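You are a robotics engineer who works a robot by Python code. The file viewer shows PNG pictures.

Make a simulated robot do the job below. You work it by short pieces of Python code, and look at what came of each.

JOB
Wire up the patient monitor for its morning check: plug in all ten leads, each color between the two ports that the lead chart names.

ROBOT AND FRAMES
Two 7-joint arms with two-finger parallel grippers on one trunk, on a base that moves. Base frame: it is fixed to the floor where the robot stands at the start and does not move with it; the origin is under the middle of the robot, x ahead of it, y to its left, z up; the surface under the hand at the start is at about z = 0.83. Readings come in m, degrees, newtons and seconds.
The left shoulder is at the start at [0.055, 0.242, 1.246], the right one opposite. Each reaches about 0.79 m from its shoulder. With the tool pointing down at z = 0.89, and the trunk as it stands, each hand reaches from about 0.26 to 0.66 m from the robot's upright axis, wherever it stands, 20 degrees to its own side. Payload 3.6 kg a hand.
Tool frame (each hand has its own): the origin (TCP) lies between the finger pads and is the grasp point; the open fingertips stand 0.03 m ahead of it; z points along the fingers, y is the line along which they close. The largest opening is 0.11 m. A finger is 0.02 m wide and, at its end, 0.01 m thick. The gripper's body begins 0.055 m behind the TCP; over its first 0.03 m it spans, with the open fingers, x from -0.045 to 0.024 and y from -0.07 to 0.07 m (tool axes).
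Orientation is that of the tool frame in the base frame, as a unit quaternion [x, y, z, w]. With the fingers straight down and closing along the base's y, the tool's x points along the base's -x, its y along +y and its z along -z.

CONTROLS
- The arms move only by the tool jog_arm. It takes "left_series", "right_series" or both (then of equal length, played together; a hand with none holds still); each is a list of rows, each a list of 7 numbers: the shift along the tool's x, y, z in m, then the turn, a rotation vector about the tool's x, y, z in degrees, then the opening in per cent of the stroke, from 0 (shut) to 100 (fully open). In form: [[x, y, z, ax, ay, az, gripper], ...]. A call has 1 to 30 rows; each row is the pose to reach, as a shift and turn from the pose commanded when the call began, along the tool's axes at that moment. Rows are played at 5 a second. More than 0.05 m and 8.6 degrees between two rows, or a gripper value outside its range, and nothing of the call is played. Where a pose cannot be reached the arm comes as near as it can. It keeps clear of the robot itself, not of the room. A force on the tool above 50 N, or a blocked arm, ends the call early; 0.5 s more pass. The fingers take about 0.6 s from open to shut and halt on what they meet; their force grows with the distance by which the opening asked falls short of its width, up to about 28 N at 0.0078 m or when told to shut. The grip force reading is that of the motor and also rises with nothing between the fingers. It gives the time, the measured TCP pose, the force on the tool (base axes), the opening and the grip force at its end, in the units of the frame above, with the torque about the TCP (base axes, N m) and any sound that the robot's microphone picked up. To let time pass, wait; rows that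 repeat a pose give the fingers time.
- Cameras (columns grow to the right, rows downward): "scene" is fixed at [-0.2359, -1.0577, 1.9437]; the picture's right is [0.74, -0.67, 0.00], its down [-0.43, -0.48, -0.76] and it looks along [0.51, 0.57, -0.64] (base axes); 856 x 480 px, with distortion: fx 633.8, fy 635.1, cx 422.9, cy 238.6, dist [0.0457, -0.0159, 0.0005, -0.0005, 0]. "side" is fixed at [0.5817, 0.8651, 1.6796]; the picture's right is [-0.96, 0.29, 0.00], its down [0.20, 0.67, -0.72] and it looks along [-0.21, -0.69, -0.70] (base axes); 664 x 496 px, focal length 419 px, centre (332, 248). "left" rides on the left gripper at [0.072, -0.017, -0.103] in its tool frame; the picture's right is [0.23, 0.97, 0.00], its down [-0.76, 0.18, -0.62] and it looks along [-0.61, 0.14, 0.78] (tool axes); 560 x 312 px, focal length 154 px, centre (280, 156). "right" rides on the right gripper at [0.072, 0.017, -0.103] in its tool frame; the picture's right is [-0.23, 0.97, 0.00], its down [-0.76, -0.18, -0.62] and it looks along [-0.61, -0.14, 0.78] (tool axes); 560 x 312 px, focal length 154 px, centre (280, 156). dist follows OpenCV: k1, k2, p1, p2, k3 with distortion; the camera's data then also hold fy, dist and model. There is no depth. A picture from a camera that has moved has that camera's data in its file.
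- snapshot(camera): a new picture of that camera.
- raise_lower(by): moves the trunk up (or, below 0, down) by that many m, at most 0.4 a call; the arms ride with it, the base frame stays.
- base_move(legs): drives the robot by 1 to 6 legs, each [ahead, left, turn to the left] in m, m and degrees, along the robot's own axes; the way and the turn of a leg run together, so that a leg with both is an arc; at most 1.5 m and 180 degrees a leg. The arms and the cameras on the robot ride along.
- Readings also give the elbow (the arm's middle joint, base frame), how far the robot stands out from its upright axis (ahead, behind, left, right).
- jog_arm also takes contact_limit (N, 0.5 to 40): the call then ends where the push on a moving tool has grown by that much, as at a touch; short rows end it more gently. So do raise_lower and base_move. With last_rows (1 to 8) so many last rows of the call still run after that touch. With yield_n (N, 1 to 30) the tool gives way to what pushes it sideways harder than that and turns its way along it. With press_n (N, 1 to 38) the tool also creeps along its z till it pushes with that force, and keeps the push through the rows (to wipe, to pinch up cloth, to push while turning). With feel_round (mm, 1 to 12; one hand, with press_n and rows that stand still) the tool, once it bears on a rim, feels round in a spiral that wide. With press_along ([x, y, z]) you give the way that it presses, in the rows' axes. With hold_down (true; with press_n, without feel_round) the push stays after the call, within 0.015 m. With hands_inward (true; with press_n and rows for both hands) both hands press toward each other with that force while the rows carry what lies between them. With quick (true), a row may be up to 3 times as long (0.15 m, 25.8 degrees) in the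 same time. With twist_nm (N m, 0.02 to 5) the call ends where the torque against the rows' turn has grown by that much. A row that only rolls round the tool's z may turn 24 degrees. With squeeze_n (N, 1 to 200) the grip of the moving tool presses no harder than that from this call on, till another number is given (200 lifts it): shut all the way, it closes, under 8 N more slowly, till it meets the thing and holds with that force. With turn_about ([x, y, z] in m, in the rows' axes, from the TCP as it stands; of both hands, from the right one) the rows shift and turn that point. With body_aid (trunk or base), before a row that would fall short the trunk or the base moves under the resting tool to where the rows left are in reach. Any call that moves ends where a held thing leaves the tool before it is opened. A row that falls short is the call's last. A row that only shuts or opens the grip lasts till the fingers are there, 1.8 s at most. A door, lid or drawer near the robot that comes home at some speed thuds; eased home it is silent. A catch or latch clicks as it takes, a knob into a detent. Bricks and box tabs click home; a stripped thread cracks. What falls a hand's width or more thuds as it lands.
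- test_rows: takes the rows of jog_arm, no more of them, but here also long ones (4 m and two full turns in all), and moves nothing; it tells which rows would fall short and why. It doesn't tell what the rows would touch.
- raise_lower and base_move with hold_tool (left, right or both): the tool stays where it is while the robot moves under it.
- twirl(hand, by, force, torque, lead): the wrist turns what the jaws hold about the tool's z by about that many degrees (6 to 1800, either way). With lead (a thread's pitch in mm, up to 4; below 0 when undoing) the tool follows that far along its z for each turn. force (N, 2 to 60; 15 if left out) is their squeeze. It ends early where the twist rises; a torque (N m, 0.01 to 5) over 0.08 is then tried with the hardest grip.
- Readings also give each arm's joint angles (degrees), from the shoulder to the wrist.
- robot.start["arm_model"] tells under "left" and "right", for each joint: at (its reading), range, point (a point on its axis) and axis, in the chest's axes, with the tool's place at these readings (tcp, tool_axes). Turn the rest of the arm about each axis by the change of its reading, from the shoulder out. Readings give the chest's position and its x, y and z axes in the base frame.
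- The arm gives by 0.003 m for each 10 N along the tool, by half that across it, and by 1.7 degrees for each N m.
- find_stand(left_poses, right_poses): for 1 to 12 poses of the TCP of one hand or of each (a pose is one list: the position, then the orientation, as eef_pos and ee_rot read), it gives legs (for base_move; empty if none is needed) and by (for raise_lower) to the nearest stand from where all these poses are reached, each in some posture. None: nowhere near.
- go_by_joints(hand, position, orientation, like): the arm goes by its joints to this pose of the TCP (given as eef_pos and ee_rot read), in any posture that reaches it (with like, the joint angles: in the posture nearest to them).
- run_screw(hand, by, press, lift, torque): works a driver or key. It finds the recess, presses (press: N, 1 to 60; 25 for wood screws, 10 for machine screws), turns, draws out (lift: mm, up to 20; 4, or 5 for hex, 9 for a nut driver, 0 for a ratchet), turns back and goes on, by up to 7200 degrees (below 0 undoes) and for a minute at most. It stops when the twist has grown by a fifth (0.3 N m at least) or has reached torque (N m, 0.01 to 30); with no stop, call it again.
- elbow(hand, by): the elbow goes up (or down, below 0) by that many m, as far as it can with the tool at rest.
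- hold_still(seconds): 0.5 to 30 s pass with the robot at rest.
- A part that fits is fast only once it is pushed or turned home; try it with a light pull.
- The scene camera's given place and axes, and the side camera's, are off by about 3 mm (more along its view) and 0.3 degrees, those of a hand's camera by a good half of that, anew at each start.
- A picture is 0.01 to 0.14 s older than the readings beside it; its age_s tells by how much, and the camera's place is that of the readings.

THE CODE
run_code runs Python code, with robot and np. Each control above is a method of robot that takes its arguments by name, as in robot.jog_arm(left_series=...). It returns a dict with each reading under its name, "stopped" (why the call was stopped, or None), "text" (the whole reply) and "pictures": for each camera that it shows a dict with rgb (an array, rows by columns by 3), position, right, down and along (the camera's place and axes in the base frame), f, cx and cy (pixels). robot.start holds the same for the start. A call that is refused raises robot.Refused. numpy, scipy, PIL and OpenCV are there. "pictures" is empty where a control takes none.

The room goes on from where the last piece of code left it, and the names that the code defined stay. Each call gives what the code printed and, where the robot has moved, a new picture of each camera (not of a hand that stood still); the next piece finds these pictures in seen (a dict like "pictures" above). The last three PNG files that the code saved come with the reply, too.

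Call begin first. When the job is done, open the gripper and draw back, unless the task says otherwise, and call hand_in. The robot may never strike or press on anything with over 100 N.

Request:
begin()

```text
The code runs in /workdir/runs/start0.
time_s: 0.0
left_eef_pos: [0.4244, 0.2012, 1.2737]
left_ee_rot: [-0.002, 1.0, -0.001, 0.002]
left_force: [-0.2, 0.2, 0.2]
left_moment: [-0.02, 0.01, 0.02]
left_opening: 0.1099
left_grasp_force: 0.0
left_joint angles: [141.7, 40.1, -110.9, 100.3, 163.9, -116.2, 94.2]
left_elbow: [0.2378, 0.4199, 1.422]
right_eef_pos: [0.4832, -0.1203, 1.2891]
right_ee_rot: [0.0, 1.0, -0.001, 0.0]
right_force: [0.3, -0.4, -0.5]
right_moment: [0.02, 0.0, 0.02]
right_opening: 0.11
right_grasp_force: 0.0
right_joint angles: [134.4, 22.2, -106.3, 78.5, -96.0, 119.9, -167.7]
right_elbow: [0.2935, -0.3348, 1.4272]
trunk travel left (down, up): [-0.361, 0.402]
robot x, y, heading: [-0.0021, 0.0021, -0.1]
stands out: [0.538, 0.276, 0.496, 0.408]
chest position: [0.0364, -0.0001, 1.2479]
chest axes: [[0.9951, 0.0, -0.0986], [0.0, 1.0, 0.0], [0.0986, 0.0, 0.9951]]
at 0 s; pictures: scene, right, left, side
```

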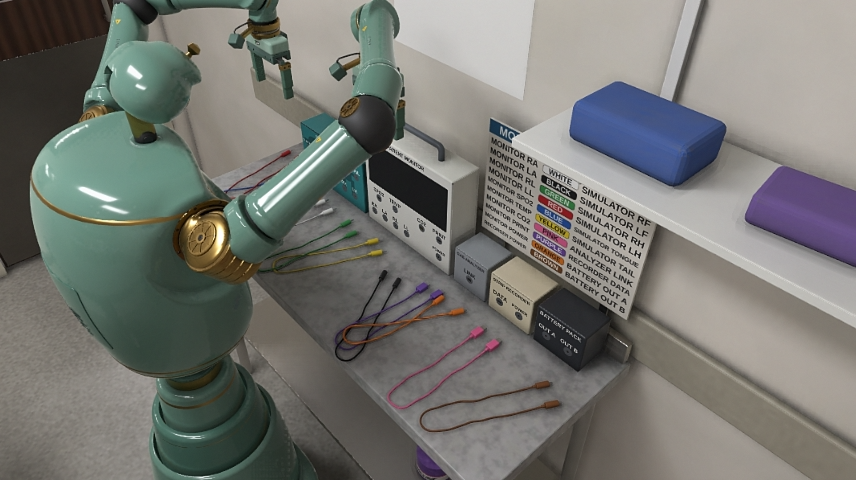

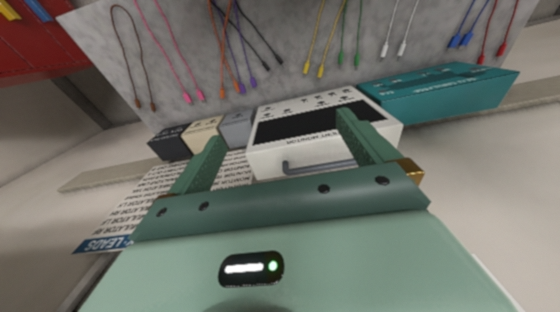

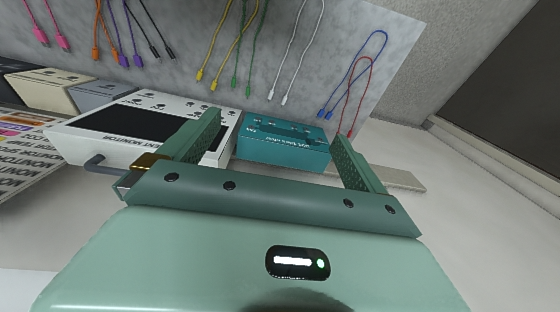

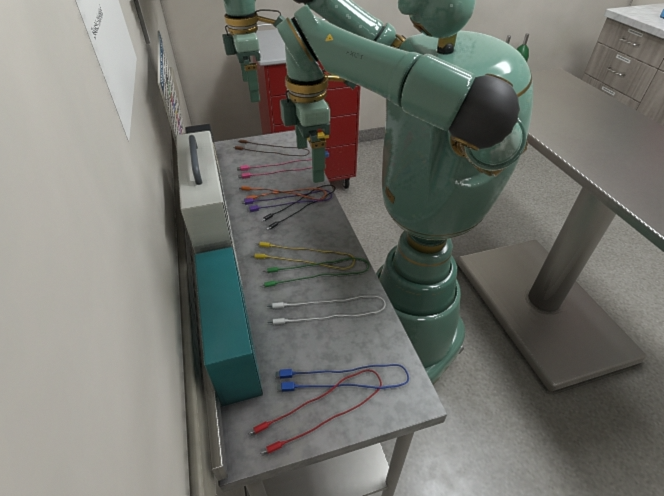

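```python
import cv2, os, json
from PIL import Image
print(robot.start.keys())
print(robot.start['arm_model'])
print(robot.start['text'])
for k,v in robot.start['pictures'].items():
    print(k,{a:(b if a!='rgb' else b.shape) for a,b in v.items()})
def save(name,rgb,box=None,s=2):
    im=Image.fromarray(np.asarray(rgb).astype(np.uint8))
    if box: im=im.crop(box)
    im=im.resize((int(im.width*s),int(im.height*s)),Image.LANCZOS)
    im.save(name)
P=robot.start['pictures']
save('a.png',P['scene']['rgb'],(460,100,680,380),5)
save('b.png',P['scene']['rgb'],(280,100,520,380),5)
save('c.png',P['side']['rgb'],(170,120,460,490),4)
print([m for m in dir(robot) if not m.startswith('_')])
```

```text
dict_keys(['stopped', 'text', 'time_s', 'left_eef_pos', 'left_ee_rot', 'left_force', 'left_moment', 'left_opening', 'left_grasp_force', 'left_joint angles', 'left_elbow', 'right_eef_pos', 'right_ee_rot', 'right_force', 'right_moment', 'right_opening', 'right_grasp_force', 'right_joint angles', 'right_elbow', 'trunk travel left (down, up)', 'robot x, y, heading', 'stands out', 'chest position', 'chest axes', 'pictures', 'arm_model'])
{'left': {'at': [141.66, 40.12, -110.86, 100.31, 163.86, -116.2, 94.21], 'range': [[-66.0, 170.0], [-23.0, 147.0], [-147.0, 147.0], [2.0, 144.0], [-164.0, 164.0], [-164.0, 164.0], [-172.0, 172.0]], 'point': [[0.0194, 0.1736, 0.0002], [0.0194, 0.2416, 0.0002], [0.0637, 0.302, 0.0564], [0.1863, 0.4218, 0.1948], [0.2546, 0.3612, 0.2263], [0.3638, 0.2009, 0.2537], [0.3694, 0.2008, 0.199]], 'axis': [[0.0, -1.0, 0.0], [-0.7847, 0.0, 0.6199], [-0.474, -0.6443, -0.6001], [0.5911, 0.2723, -0.7593], [-0.5573, 0.8184, -0.1403], [-0.9107, 0.061, 0.4085], [-0.103, 0.0015, 0.9947]], 'slides': [False, False, False, False, False, False, False], 'tcp': [0.3833, 0.2006, 0.0647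], 'tool_axes': [[-0.9947, -0.0037, -0.103], [-0.0036, 1.0, -0.0019], [0.103, -0.0015, -0.9947]]}, 'right': {'at': [134.37, 22.23, -106.35, 78.47, -96.04, 119.88, -167.65], 'range': [[-66.0, 170.0], [-23.0, 147.0], [-147.0, 147.0], [2.0, 144.0], [-164.0, 164.0], [-164.0, 164.0], [-172.0, 172.0]], 'point': [[0.0194, -0.1737, 0.0002], [0.0194, -0.2418, 0.0002], [0.0813, -0.2772, 0.0608], [0.239, -0.3339, 0.2038], [0.3087, -0.2767, 0.2387], [0.4221, -0.121, 0.2742], [0.4275, -0.121, 0.2195]], 'axis': [[0.0, -1.0, 0.0], [0.6996, 0.0, -0.7145], [0.6614, -0.3784, 0.6476], [-0.5952, 0.2605, 0.7602], [0.5793, 0.7947, 0.1813], [-0.1355, 0.8459, -0.5159], [0.0983, 0.0001, -0.9952]], 'slides': [False, False, False, False, False, False, False], 'tcp': [0.4408, -0.121, 0.0851], 'tool_axes': [[-0.9952, -0.0005, -0.0983], [-0.0005, 1.0, 0.0], [0.0983, 0.0001, -0.9952]]}}
time_s: 0.0
left_eef_pos: [0.4244, 0.2012, 1.2737]
left_ee_rot: [-0.002, 1.0, -0.001, 0.002]
left_force: [-0.2, 0.2, 0.2]
left_moment: [-0.02, 0.01, 0.02]
left_opening: 0.1099
left_grasp_force: 0.0
left_joint angles: [141.7, 40.1, -110.9, 100.3, 163.9, -116.2, 94.2]
left_elbow: [0.2378, 0.4199, 1.422]
right_eef_pos: [0.4832, -0.1203, 1.2891]
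right_ee_rot: [0.0, 1.0, -0.001, 0.0]
right_force: [0.3, -0.4, -0.5]
right_moment: [0.02, 0.0, 0.02]
right_opening: 0.11
right_grasp_force: 0.0
right_joint angles: [134.4, 22.2, -106.3, 78.5, -96.0, 119.9, -167.7]
right_elbow: [0.2935, -0.3348, 1.4272]
trunk travel left (down, up): [-0.361, 0.402]
robot x, y, heading: [-0.0021, 0.0021, -0.1]
stands out: [0.538, 0.276, 0.496, 0.408]
chest position: [0.0364, -0.0001, 1.2479]
chest axes: [[0.9951, 0.0, -0.0986], [0.0, 1.0, 0.0], [0.0986, 0.0, 0.9951]]
scene {'position': array([-0.2359, -1.0577,  1.9437]), 'right': array([ 0.7444, -0.6678,  0.    ]), 'down': array([-0.4302, -0.4795, -0.7648]), 'along': array([ 0.5107,  0.5693, -0.6442]), 'f': 633.8, 'cx': 422.9, 'cy': 238.6, 'fy': 635.1, 'dist': array([ 0.0457, -0.0159,  0.0005, -0.0005,  0.    ]), 'model': 'radial', 'age_s': 0.085, 'rgb': (480, 856, 3)}
right {'position': array([ 0.4119, -0.1036,  1.3924]), 'right': array([ 2.258e-01,  9.742e-01, -1.000e-04]), 'down': array([ 0.7627, -0.1768,  0.6221]), 'along': array([ 0.6061, -0.1406, -0.7829]), 'f': 154.1, 'cx': 280.0, 'cy': 156.0, 'age_s': 0.097, 'rgb': (312, 560, 3)}
left {'position': array([0.3518, 0.1835, 1.378 ]), 'right': array([-0.2311,  0.973 , -0.0041]), 'down': array([0.7581, 0.1826, 0.6261]), 'along': array([ 0.6099,  0.1416, -0.7797]), 'f': 154.1, 'cx': 280.0, 'cy': 156.0, 'age_s': 0.095, 'rgb': (312, 560, 3)}
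side {'position': array([0.5817, 0.8651, 1.6796]), 'right': array([-0.9575,  0.2884,  0.    ]), 'down': array([ 0.2008,  0.6668, -0.7176]), 'along': array([-0.2069, -0.6872, -0.6964]), 'f': 418.8, 'cx': 332.0, 'cy': 248.0, 'age_s': 0.098, 'rgb': (496, 664, 3)}
['Refused', 'start']
at 0 s; pictures: a.png, b.png, c.png
```

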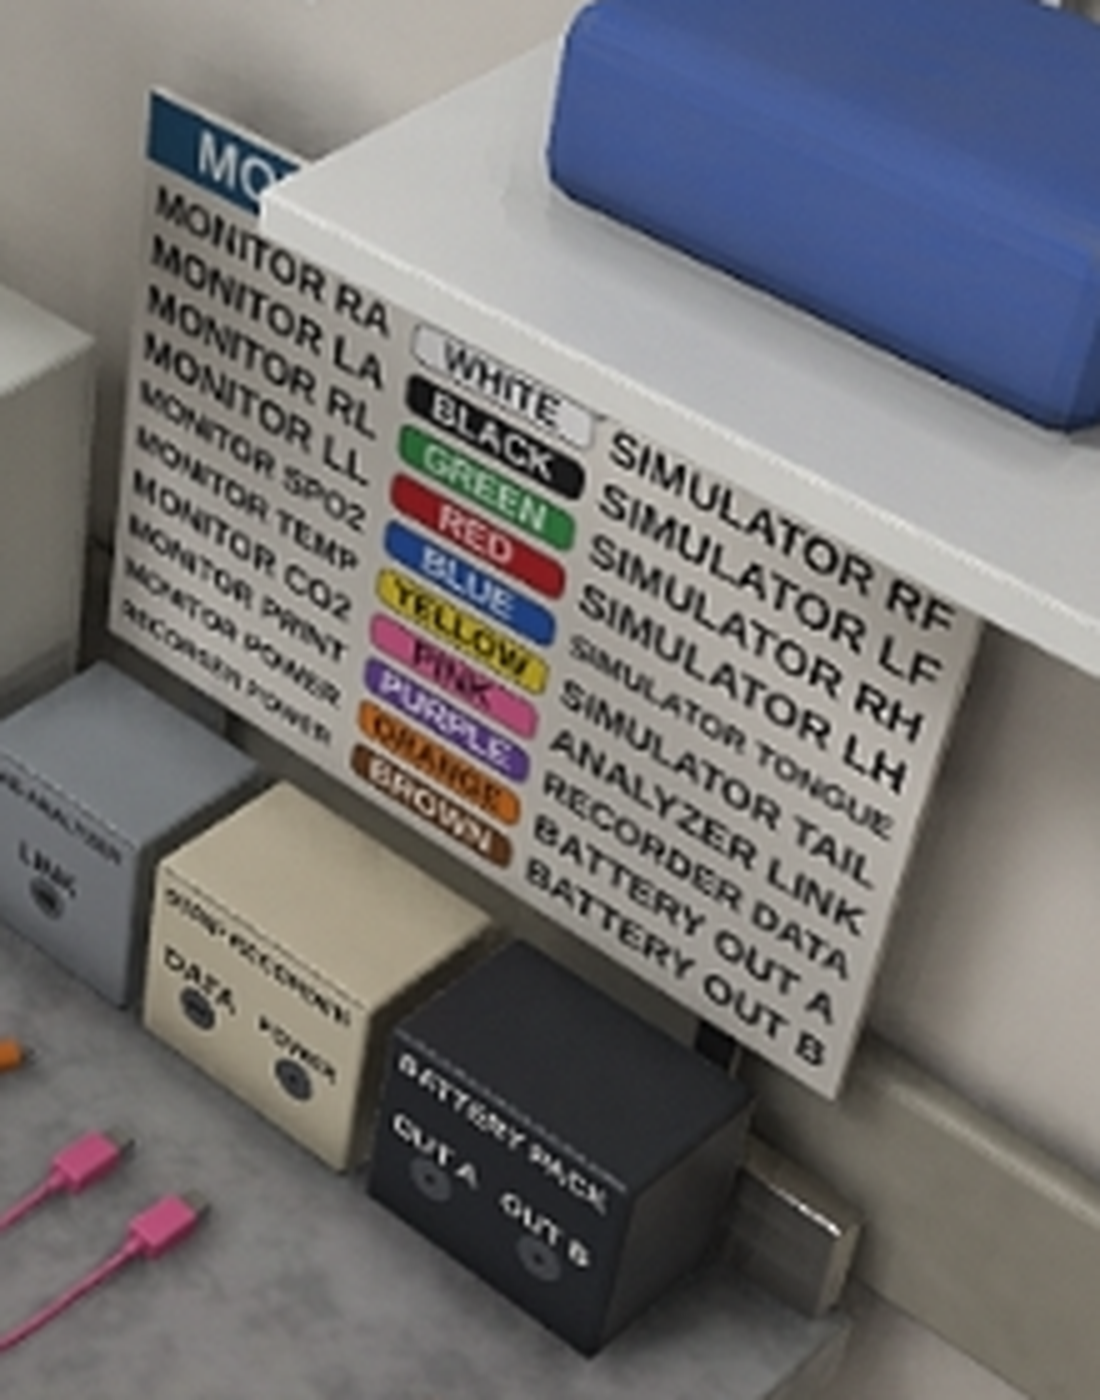

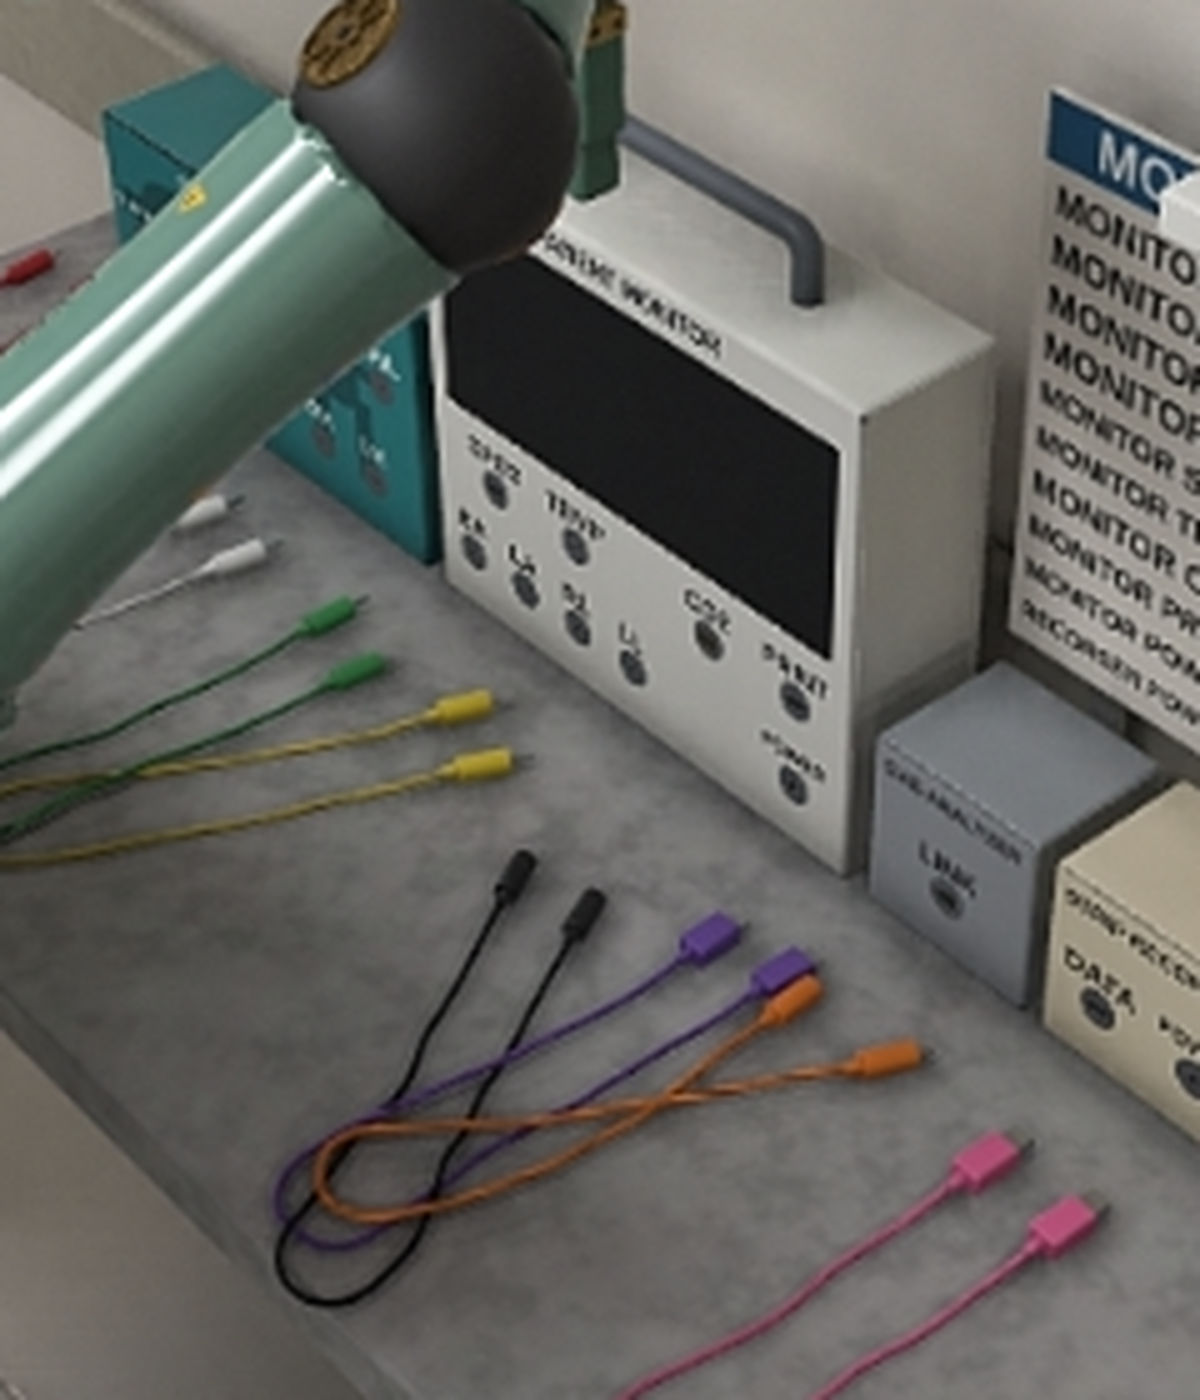

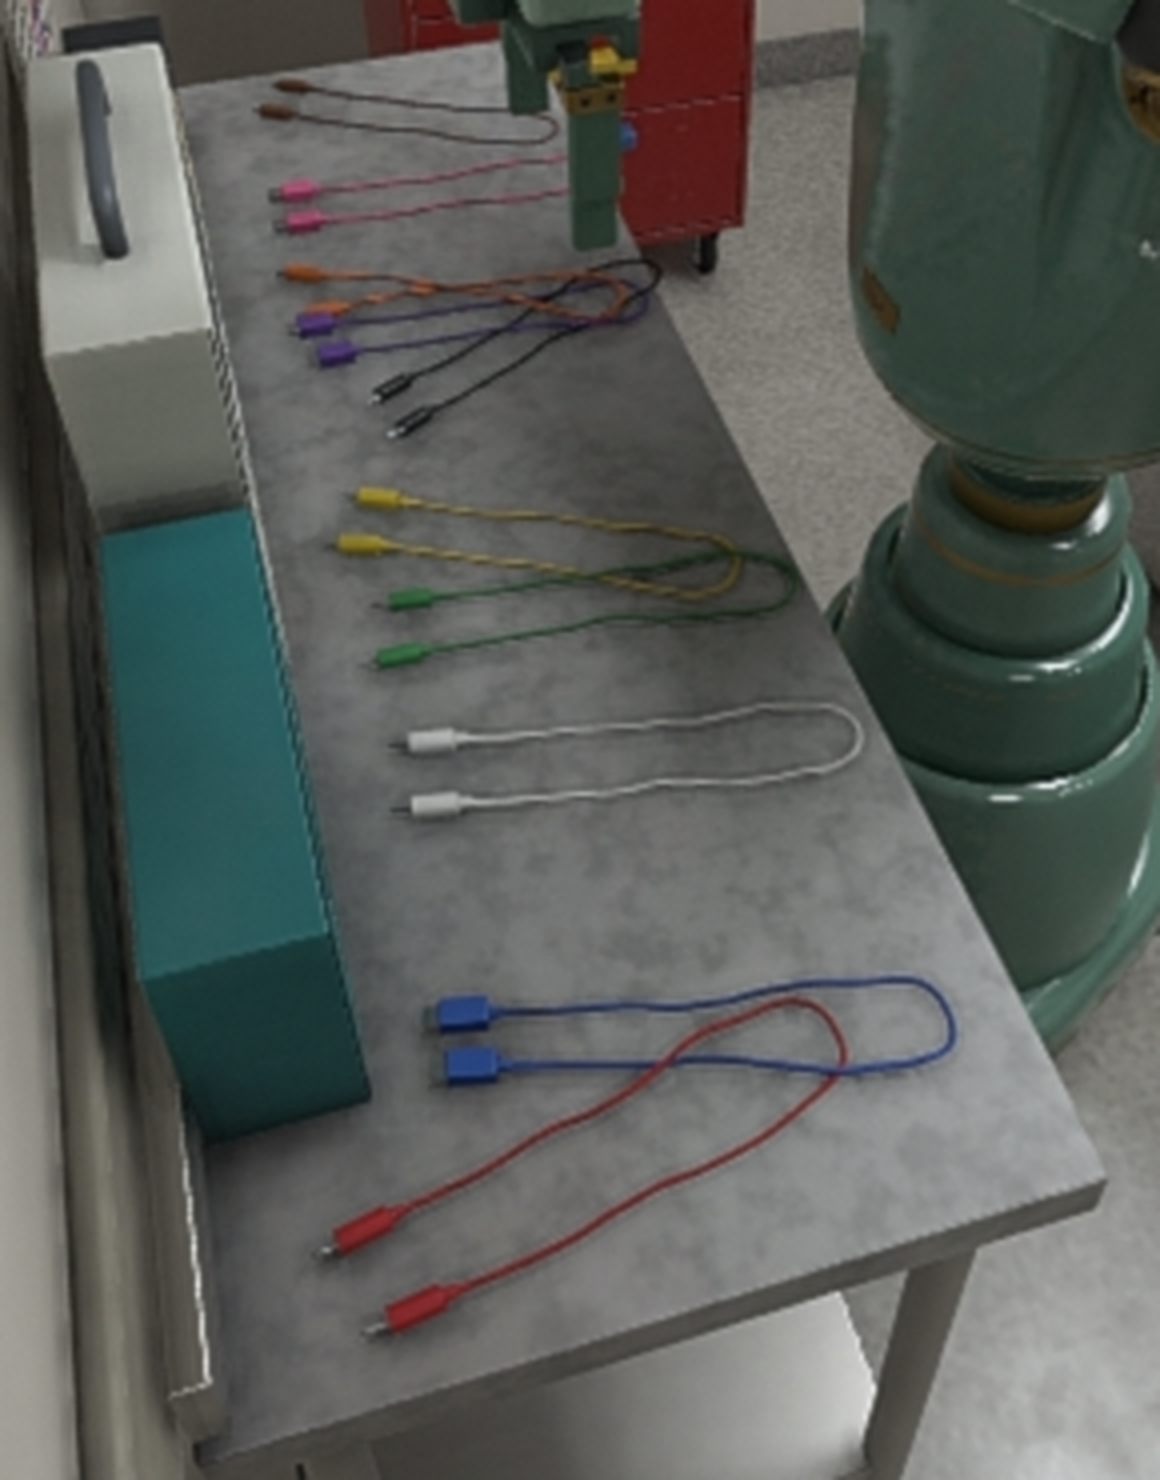

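```python
from scipy.spatial.transform import Rotation as Rot, Slerp
def camR(c):
    R=np.stack([c['right'],c['down'],c['along']]).astype(float)
    u,s,vt=np.linalg.svd(R); return u@vt
def camK(c): return np.array([[c['f'],0,c['cx']],[0,c.get('fy',c['f']),c['cy']],[0,0,1.]])
def proj(c,X):
    X=np.asarray(X,float); sh=X.shape[:-1]
    Y=(X.reshape(-1,3)-c['position'])@camR(c).T
    x=Y[:,0]/Y[:,2]; y=Y[:,1]/Y[:,2]
    if 'dist' in c:
        k1,k2,p1,p2,k3=c['dist']; r2=x*x+y*y; g=1+k1*r2+k2*r2*r2+k3*r2**3
        x,y=x*g+2*p1*x*y+p2*(r2+2*x*x), y*g+p1*(r2+2*y*y)+2*p2*x*y
    uv=np.stack([c['f']*x+c['cx'],c.get('fy',c['f'])*y+c['cy']],1)
    uv[Y[:,2]<=0.005]=-1e4
    return uv.reshape(sh+(2,))
def ray(c,uv):
    p=cv2.undistortPoints(np.array([[uv]],float),camK(c),np.asarray(c.get('dist',np.zeros(5)),float))[0,0]
    d=camR(c).T@np.array([p[0],p[1],1]); return d/np.linalg.norm(d)
def hit(c,uv,ax,val):
    d=ray(c,uv); o=np.asarray(c['position']); return o+d*(val-o[ax])/d[ax]
def tri(obs):
    A=np.zeros((3,3));b=np.zeros(3)
    for c,uv in obs:
        d=ray(c,uv);M=np.eye(3)-np.outer(d,d);A+=M;b+=M@c['position']
    X=np.linalg.solve(A,b); return X,[np.round(proj(c,X)-uv,1) for c,uv in obs]
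np.set_printoptions(precision=4,suppress=True,linewidth=160)
S=P['scene'];D=P['side']
b=lambda x,y:(280+x/5,100+y/5)
c_=lambda x,y:(170+x/4,120+y/4)
a=lambda x,y:(460+x/5,100+y/5)
print('yellow',tri([(S,b(465,707)),(D,c_(360,543))]),tri([(S,b(483,763)),(D,c_(377,497))]))
print('pink',tri([(S,b(985,1160)),(D,c_(303,220))]),tri([(S,b(1063,1226)),(D,c_(298,189))]))
print('green',tri([(S,b(330,615)),(D,c_(397,655))]))
print('mon top corner',tri([(S,b(862,412)),(D,c_(162,44))]))
print('mon base', hit(S,b(848,878),2,0.83),hit(S,b(446,583),2,0.83))
print('batt',hit(S,a(590,1358),2,.83),hit(S,a(370,1195),2,.83))
print('sim',hit(D,c_(370,1100),2,.83),hit(D,c_(205,1140),2,.83),hit(S,b(430,565),2,.83))
print('table',hit(D,c_(1105,1180),2,.83),hit(D,c_(200,1445),2,.83),hit(S,(634,360),2,.83),hit(S,(490,479),2,.83),hit(S,(360,378),2,.83))
def ortho(c,z=0.836,xr=(0.15,0.7),yr=(-0.8,0.65),res=0.001):
    xs=np.arange(xr[1],xr[0],-res); ys=np.arange(yr[1],yr[0],-res)
    X=np.stack(list(np.meshgrid(xs,ys,indexing='ij'))+[np.full((len(xs),len(ys)),z)],-1)
    uv=(proj(c,X)-0.5).astype(np.float32)
    return cv2.remap(np.asarray(c['rgb']).astype(np.uint8),uv[...,0],uv[...,1],cv2.INTER_CUBIC)
def grid(im,ur,vr,res,step=0.05):
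    im=im.copy()
    for u in np.arange(np.ceil(ur[0]/step)*step,ur[1],step):
        p=int(round((ur[1]-u)/res)); cv2.line(im,(p,0),(p,8),(255,255,0),1); cv2.putText(im,'%.2f'%u,(p-15,20),0,0.35,(255,255,0),1)
    for v in np.arange(np.ceil(vr[0]/step)*step,vr[1],step):
        p=int(round((vr[1]-v)/res)); cv2.line(im,(0,p),(8,p),(255,255,0),1); cv2.putText(im,'%.2f'%v,(10,p+4),0,0.35,(255,255,0),1)
    return im
Image.fromarray(np.vstack([grid(ortho(c),(-0.8,0.65),(0.15,0.7),0.001) for c in (S,D)])).save('a.png')
```

```text
yellow (array([0.5354, 0.0033, 0.835 ]), [array([ 0.1, -0.1]), array([0.1, 0. ])]) (array([ 0.5147, -0.0393,  0.8354]), [array([ 0.4, -0.2]), array([0.4, 0.1])])
pink (array([ 0.5146, -0.4099,  0.8346]), [array([ 0.4, -0.3]), array([0.3, 0.1])]) (array([ 0.5121, -0.4608,  0.8346]), [array([ 0.2, -0.2]), array([0.2, 0.1])])
green (array([0.5291, 0.1154, 0.8354]), [array([ 0.4, -0.2]), array([0.4, 0.1])])
mon top corner (array([ 0.5997, -0.2245,  1.116 ]), [array([-0.5,  0.4]), array([-0.5, -0.3])])
mon base [ 0.6001 -0.2278  0.83  ] [0.5981 0.1006 0.83  ]
batt [ 0.599  -0.6327  0.83  ] [ 0.5986 -0.5088  0.83  ]
sim [0.6018 0.4163 0.83  ] [0.6887 0.4133 0.83  ] [0.6016 0.1198 0.83  ]
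table [0.2462 0.5689 0.83  ] [0.7065 0.5606 0.83  ] [ 0.717  -0.6949  0.83  ] [ 0.2749 -0.6766  0.83  ] [ 0.2347 -0.3298  0.83  ]
at 0 s; pictures: a.png
```

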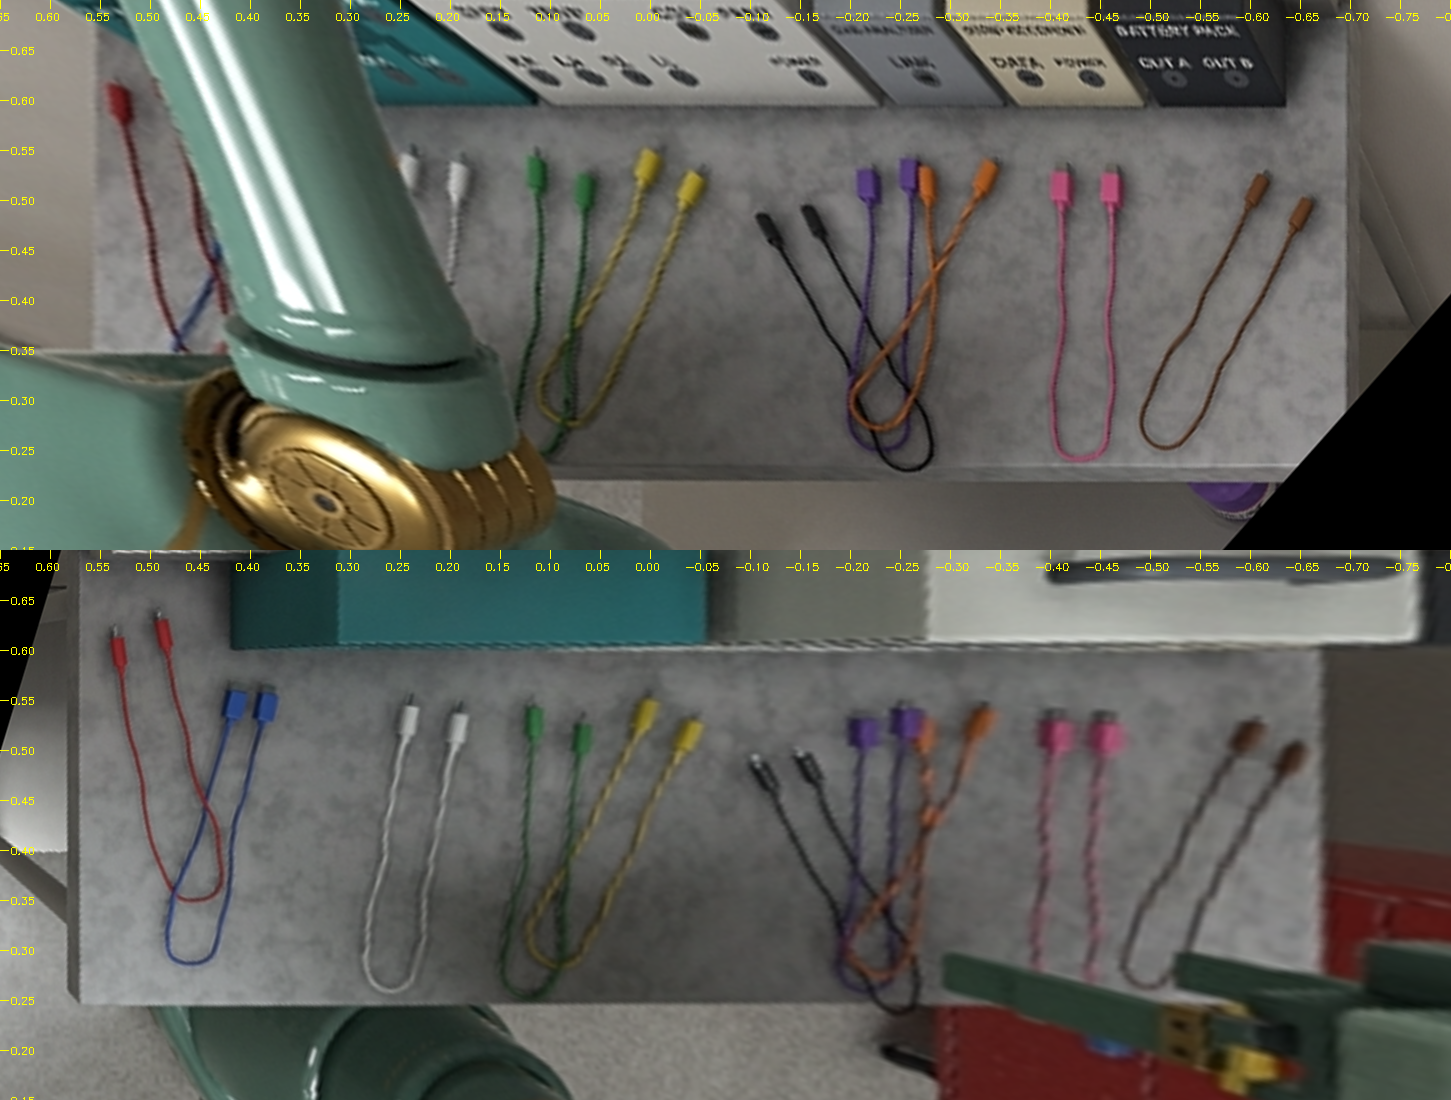

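```python
def front(c,x=0.599,yr=(-0.7,0.5),zr=(0.82,1.15),res=0.001):
    zs=np.arange(zr[1],zr[0],-res); ys=np.arange(yr[1],yr[0],-res)
    Z,Y=np.meshgrid(zs,ys,indexing='ij')
    X=np.stack([np.full(Z.shape,x),Y,Z],-1)
    uv=(proj(c,X)-0.5).astype(np.float32)
    return cv2.remap(np.asarray(c['rgb']).astype(np.uint8),uv[...,0],uv[...,1],cv2.INTER_CUBIC)
Image.fromarray(np.vstack([grid(front(c),(-0.7,0.5),(0.82,1.15),0.001) for c in (S,P['left'],P['right'])])).save('a.png')
for n,uv in dict(RA=b(473,552),LA=b(525,590),RL=b(578,628),LL=b(632,667),SPO2=b(495,490),TEMP=b(576,546),CO2=b(708,640),PRINT=b(795,702),POWER=b(792,785),LINK=b(947,900),DATA=a(198,1012),RPOWER=a(292,1079),A=a(430,1181),B=a(538,1258),LH=b(374,481),RH=b(322,440),TAIL=b(378,387)).items():
    print(n,hit(S,uv,0,0.598))
def ori(tilt,yaw=0,flip=False):
    R=Rot.from_euler('z',yaw,degrees=True)*Rot.from_euler('y',-tilt,degrees=True)*Rot.from_quat([0,1,0,0])
    if flip: R=R*Rot.from_euler('z',180,degrees=True)
    return R
print(ori(30).as_matrix())
for tilt in (20,30,45,60):
  for fl in (False,True):
    q=list(ori(tilt,0,fl).as_quat())
    try:
        r=robot.find_stand(left_poses=[[0.52,0.2,0.86]+q,[0.57,0.05,0.9]+q,[0.57,0.35,0.98]+q])
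        print(tilt,fl,r['text'])
    except Exception as e: print(tilt,fl,e)
```

```text
RA [0.598  0.0729 0.8681]
LA [0.598  0.0273 0.868 ]
RL [ 0.598  -0.0178  0.8684]
LL [ 0.598  -0.0624  0.8687]
SPO2 [0.598  0.0495 0.9236]
TEMP [ 0.598  -0.0186  0.9245]
CO2 [ 0.598  -0.1232  0.924 ]
PRINT [ 0.598  -0.1882  0.9236]
POWER [ 0.598  -0.1873  0.8677]
LINK [ 0.598  -0.2986  0.8665]
DATA [ 0.598  -0.3989  0.8654]
RPOWER [ 0.598  -0.4574  0.8664]
A [ 0.598  -0.5389  0.8657]
B [ 0.598  -0.5987  0.8668]
LH [0.598  0.1636 0.8672]
RH [0.598  0.213  0.8696]
TAIL [0.598  0.1518 0.9382]
[[-0.866  0.     0.5  ]
 [ 0.     1.     0.   ]
 [-0.5    0.    -0.866]]
20 False legs: []
by: -0.1
20 True legs: []
by: -0.1
30 False legs: []
by: -0.1
30 True legs: []
by: -0.1
45 False legs: []
by: 0.0
45 True legs: []
by: 0.0
60 False legs: []
by: 0.0
60 True legs: []
by: 0.0
at 0 s; pictures: scene, side, a.png
```

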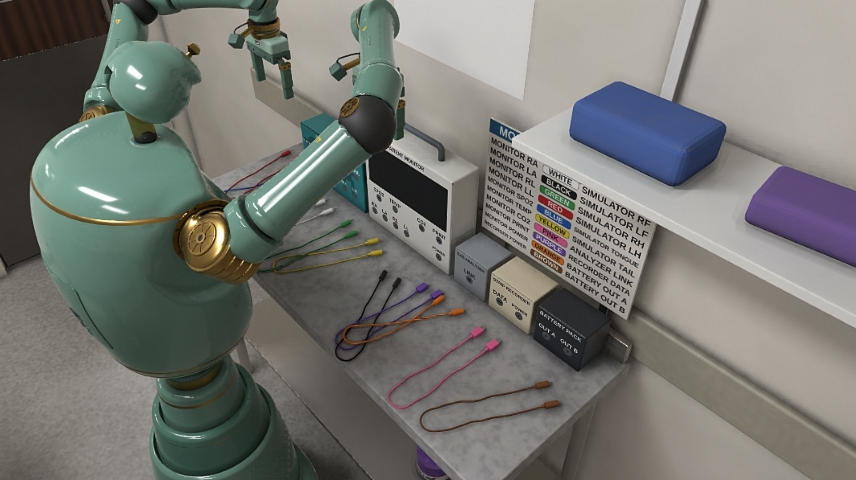

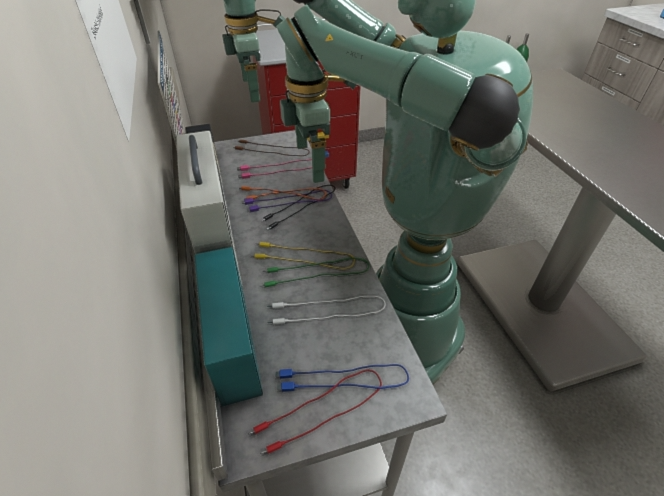

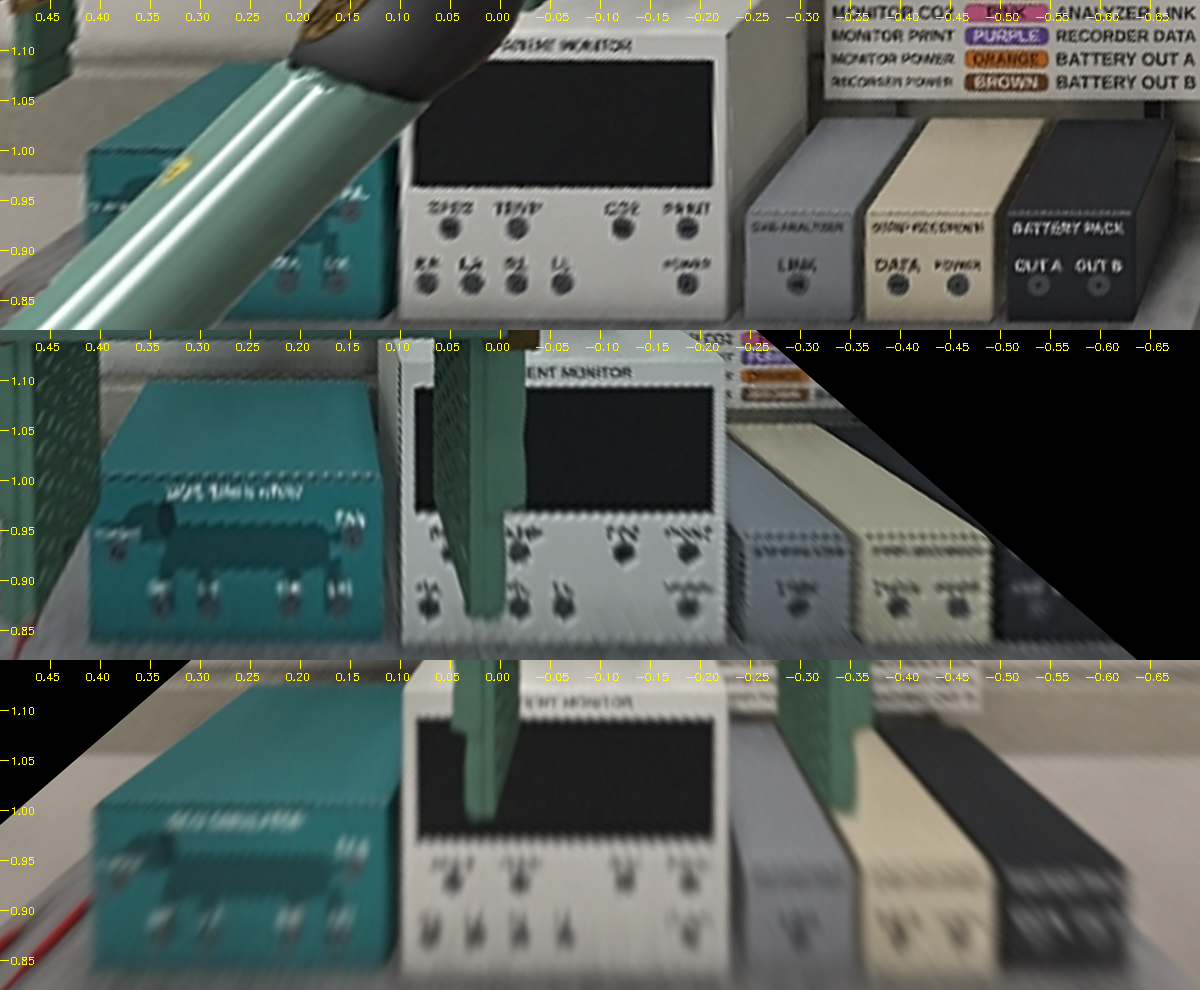

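```python
AM=robot.start['arm_model']
ST={k:v for k,v in robot.start.items() if k not in('pictures','arm_model','text')}
def upd(r):
    for k,v in r.items():
        if k not in('pictures','text'): ST[k]=v
    return r
def pose(h): return np.array(ST[h+'_eef_pos'],float),Rot.from_quat(ST[h+'_ee_rot'])
def fk(h,q,chest=None):
    m=AM[h]; R=np.eye(3);t=np.zeros(3); pts=[]
    for i in range(7):
        p=np.array(m['point'][i]);ax=np.array(m['axis'][i]);ax=ax/np.linalg.norm(ax)
        pts.append(R@p+t)
        Ri=Rot.from_rotvec(ax*np.radians(q[i]-m['at'][i])).as_matrix()
        t=t+R@(p-Ri@p);R=R@Ri
    cp,cA=chest if chest is not None else (np.array(ST['chest position']),np.array(ST['chest axes']).T)
    return cp+cA@(R@np.array(m['tcp'])+t), cA@R@np.array(m['tool_axes']).T, np.array([cp+cA@p for p in pts])
print(fk('left',ST['left_joint angles']))
from scipy.optimize import least_squares
def ik(h,p,R,q0,chest=None,w=0.0005):
    rg=np.array(AM[h]['range']);mid=rg.mean(1);hw=(rg[:,1]-rg[:,0])/2
    def f(q):
        a,B,_=fk(h,q,chest)
        return np.r_[a-p,0.2*Rot.from_matrix(R.as_matrix().T@B).as_rotvec(),w*((q-mid)/hw)**3]
    s=least_squares(f,np.clip(q0,rg[:,0]+.1,rg[:,1]-.1),bounds=(rg[:,0],rg[:,1]),x_scale=50)
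    return s.x,np.linalg.norm(s.fun[:6])
rng=np.random.default_rng(0)
for h,p in (('left',[0.5,0.2,0.9]),('right',[0.5,-0.3,0.9])):
    rg=np.array(AM[h]['range']);sols=[]
    for i in range(25):
        q,e=ik(h,np.array(p),ori(35),rng.uniform(rg[:,0],rg[:,1]))
        if e<1e-3 and all(np.abs(q-s).max()>25 for s in sols):
            sols.append(q);print(h,q.round(0),fk(h,q)[2][3])
def rows_to(h,p,R,g,step=0.03,ang=6,frm=None,g0=None):
    p0,R0=frm if frm is not None else pose(h)
    d=R0.inv().apply(np.asarray(p)-p0); rv=(R0.inv()*R).as_rotvec(degrees=True)
    n=max(1,int(np.ceil(max(np.linalg.norm(d)/step,np.linalg.norm(rv)/ang))))
    return [list(d*(i+1)/n)+list(rv*(i+1)/n)+[g] for i in range(n)]
print(robot.test_rows(left_series=rows_to('left',[0.45,0.25,1.0],ori(35),100))['text'])
print(robot.test_rows(right_series=rows_to('right',[0.45,-0.25,1.0],ori(35),100))['text'])
save('a.png',S['rgb'],(200,0,440,150),5)
save('b.png',D['rgb'],(200,0,400,200),5)
```

```text
(array([0.4241, 0.2005, 1.2746]), array([[-1.    , -0.0038,  0.0041],
       [-0.0038,  1.    , -0.0014],
       [-0.0041, -0.0014, -1.    ]]), array([[0.0557, 0.1735, 1.2462],
       [0.0557, 0.2415, 1.2462],
       [0.1053, 0.3019, 1.2978],
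       [0.2409, 0.4216, 1.4235],
       [0.312 , 0.361 , 1.4481],
       [0.4234, 0.2007, 1.4646],
       [0.4236, 0.2007, 1.4096]]))
left [ 36.  39. -51. 111.  47. -92.  82.] [0.2025 0.4184 1.0332]
left [ 13.  -7.  -2. 111. 141. 101. 148.] [0.1245 0.2018 0.943 ]
right [ 33.  54. -47. 111.  51. -76.  71.] [ 0.1659 -0.4809  1.0762]
right [-66. 141.  22. 111.  30. -41. 132.] [ 0.3019 -0.4282  1.2995]
right [  81.   60. -109.  111. -164.   58. -117.] [ 0.2287 -0.4974  1.1917]
right [ 16.  -6.  16. 111. 149. 102. 131.] [ 0.1373 -0.2152  0.9449]
every row is in reach
every row is in reach
at 0 s; pictures: scene, side, a.png, b.png
```

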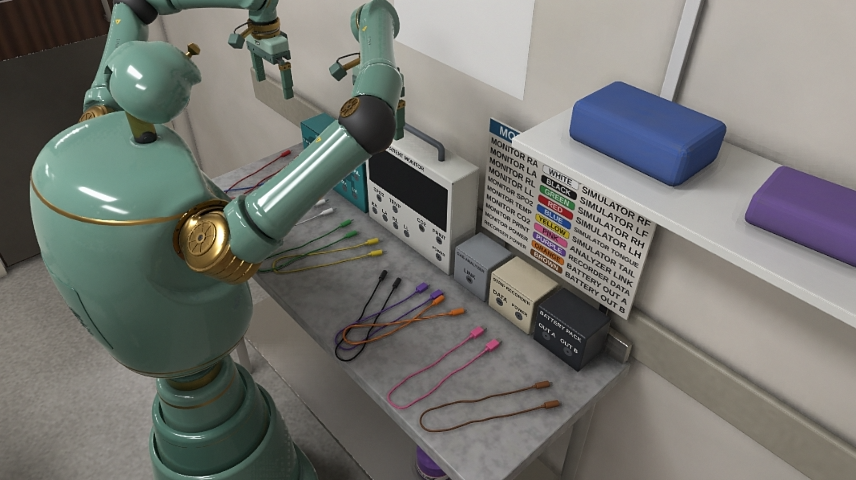

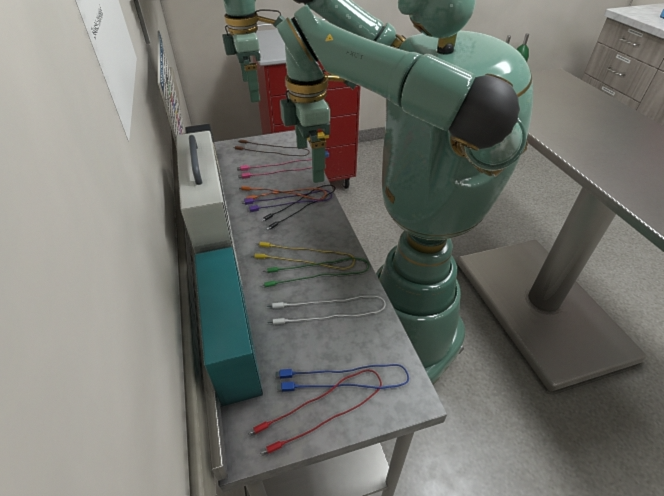

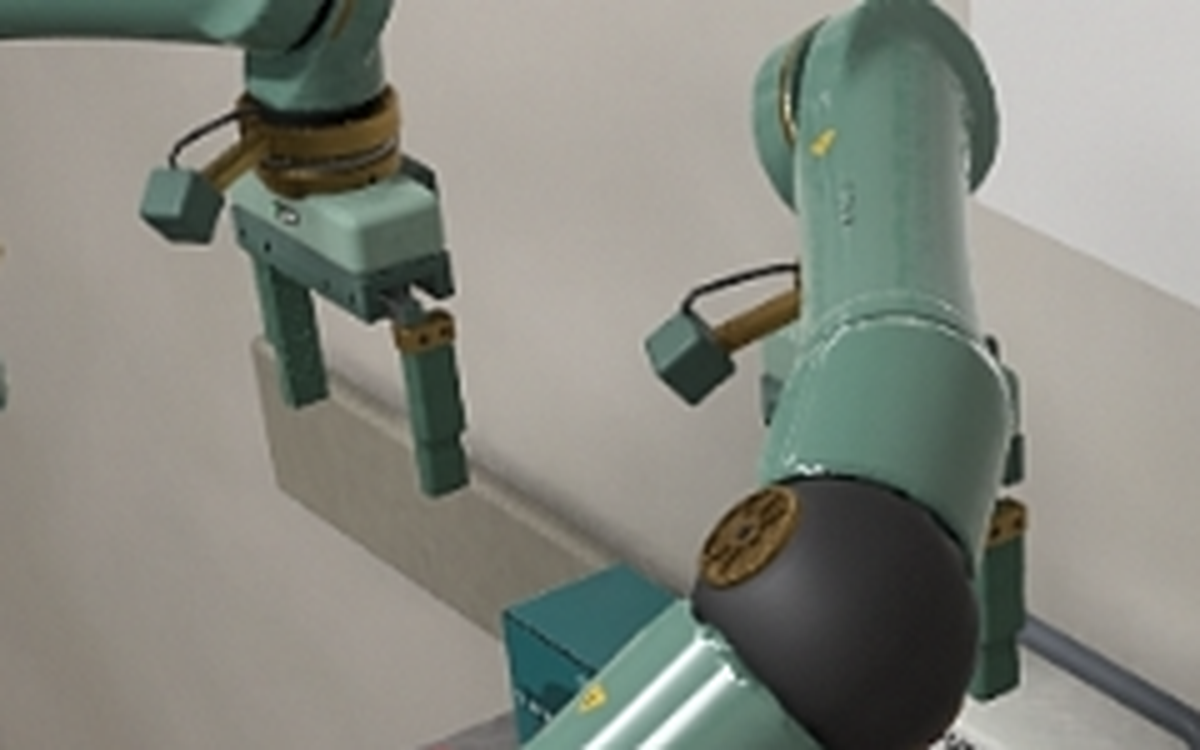

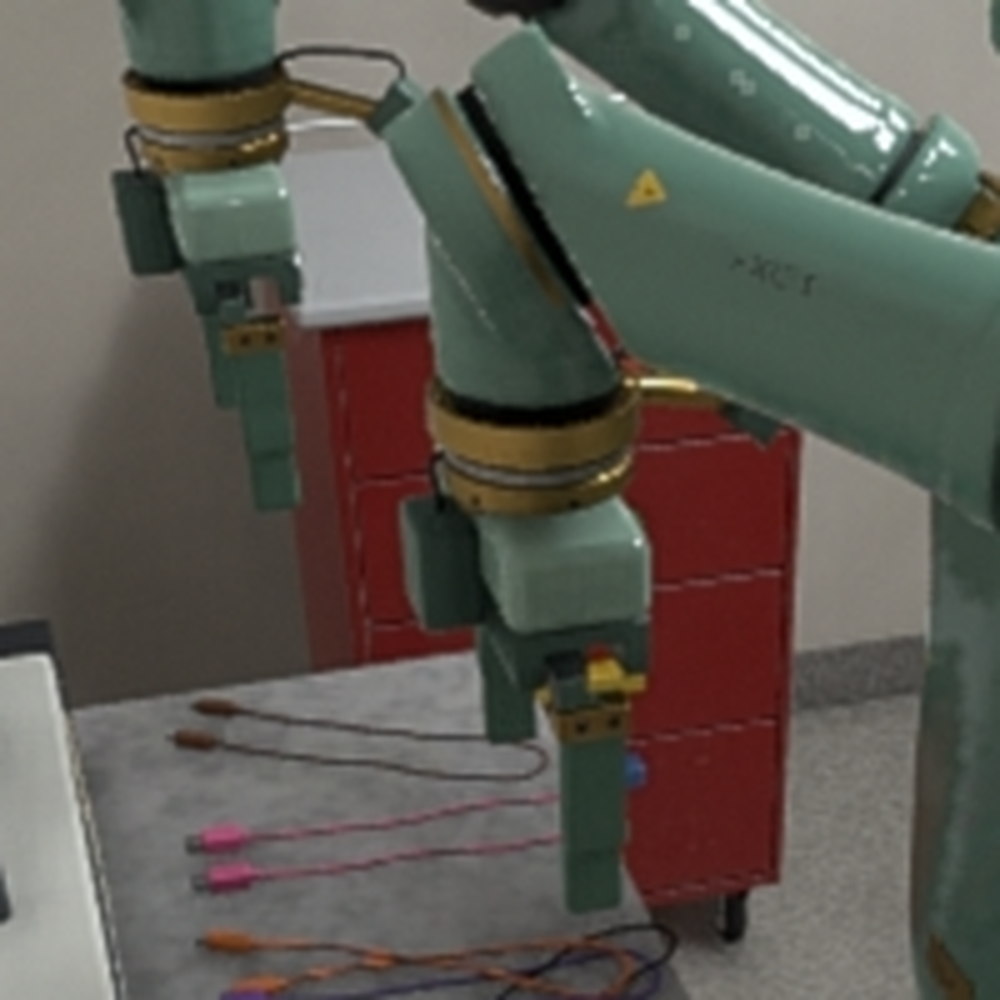

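```python
TILT=30
LOG=[]   # (hand, pos, Rot, cam)
def logpics(r):
    for h in('left','right'):
        if h in r.get('pictures',{}):
            LOG.append((h,np.array(r[h+'_eef_pos']),Rot.from_quat(r[h+'_ee_rot']),r['pictures'][h]))
def jog(h,rows,**kw):
    r=upd(robot.jog_arm(**{h+'_series':rows},**kw)); 
    if r['stopped']: print('STOP',r['stopped'])
    return r
def err(h,p,R):
    p0,R0=pose(h); return (np.asarray(p)-p0)*1000,(R*R0.inv()).as_rotvec(degrees=True)
def move(h,p,R,g,step=0.03,ang=6,**kw):
    rows=rows_to(h,p,R,g,step,ang)
    assert len(rows)<=30,len(rows)
    return jog(h,rows,**kw)
def show(h):
    p,R=pose(h); print(h,'p',p,'rot err',(R*ori(TILT).inv()).as_rotvec(degrees=True).round(2),'F',ST[h+'_force'],'open',ST[h+'_opening'],'gf',ST[h+'_grasp_force'],'q',ST[h+'_joint angles'],'elb',ST[h+'_elbow'])
r=move('left',[0.45,0.25,1.0],ori(TILT),100);show('left')
r=move('right',[0.45,-0.3,1.0],ori(TILT),100);show('right')
print(r['text']); print(r['pictures'].keys())
```

```text
left p [0.4495 0.2506 1.0018] rot err [0.11 0.2  0.03] F [0.7, -0.1, 0.1] open 0.1099 gf 0.1 q [102.3, 59.8, -114.6, 129.4, 71.5, -77.9, 103.3] elb [0.2337, 0.4986, 1.2556]
right p [ 0.4506 -0.2994  0.9989] rot err [ 0.08 -0.13  0.14] F [-0.8, 0.0, 0.4] open 0.11 gf 0.0 q [105.9, 68.4, -119.2, 127.9, -148.9, 70.1, -126.8] elb [0.193, -0.5205, 1.2554]
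time_s: 5.6
left_eef_pos: [0.4497, 0.2509, 1.002]
left_ee_rot: [0.0, 0.966, 0.001, 0.257]
left_force: [0.4, -0.1, -0.1]
left_moment: [-0.01, -0.02, 0.0]
left_opening: 0.1099
left_grasp_force: 0.0
left_joint angles: [102.3, 59.8, -114.6, 129.3, 71.6, -77.9, 103.2]
left_elbow: [0.2337, 0.4986, 1.2556]
right_eef_pos: [0.4506, -0.2994, 0.9989]
right_ee_rot: [-0.001, 0.966, 0.001, 0.26]
right_force: [-0.8, 0.0, 0.4]
right_moment: [0.0, -0.02, 0.02]
right_opening: 0.11
right_grasp_force: 0.0
right_joint angles: [105.9, 68.4, -119.2, 127.9, -148.9, 70.1, -126.8]
right_elbow: [0.193, -0.5205, 1.2554]
right joints allow a turn about the tool's z of: [330.0, -60.0]
trunk travel left (down, up): [-0.361, 0.402]
robot x, y, heading: [-0.0021, 0.0021, -0.1]
stands out: [0.475, 0.276, 0.567, 0.594]
chest position: [0.0363, 0.0001, 1.248]
chest axes: [[0.9951, 0.0, -0.0985], [0.0, 1.0, -0.0002], [0.0985, 0.0002, 0.9951]]
dict_keys([])
at 6 s; pictures: scene, right, left, side
```

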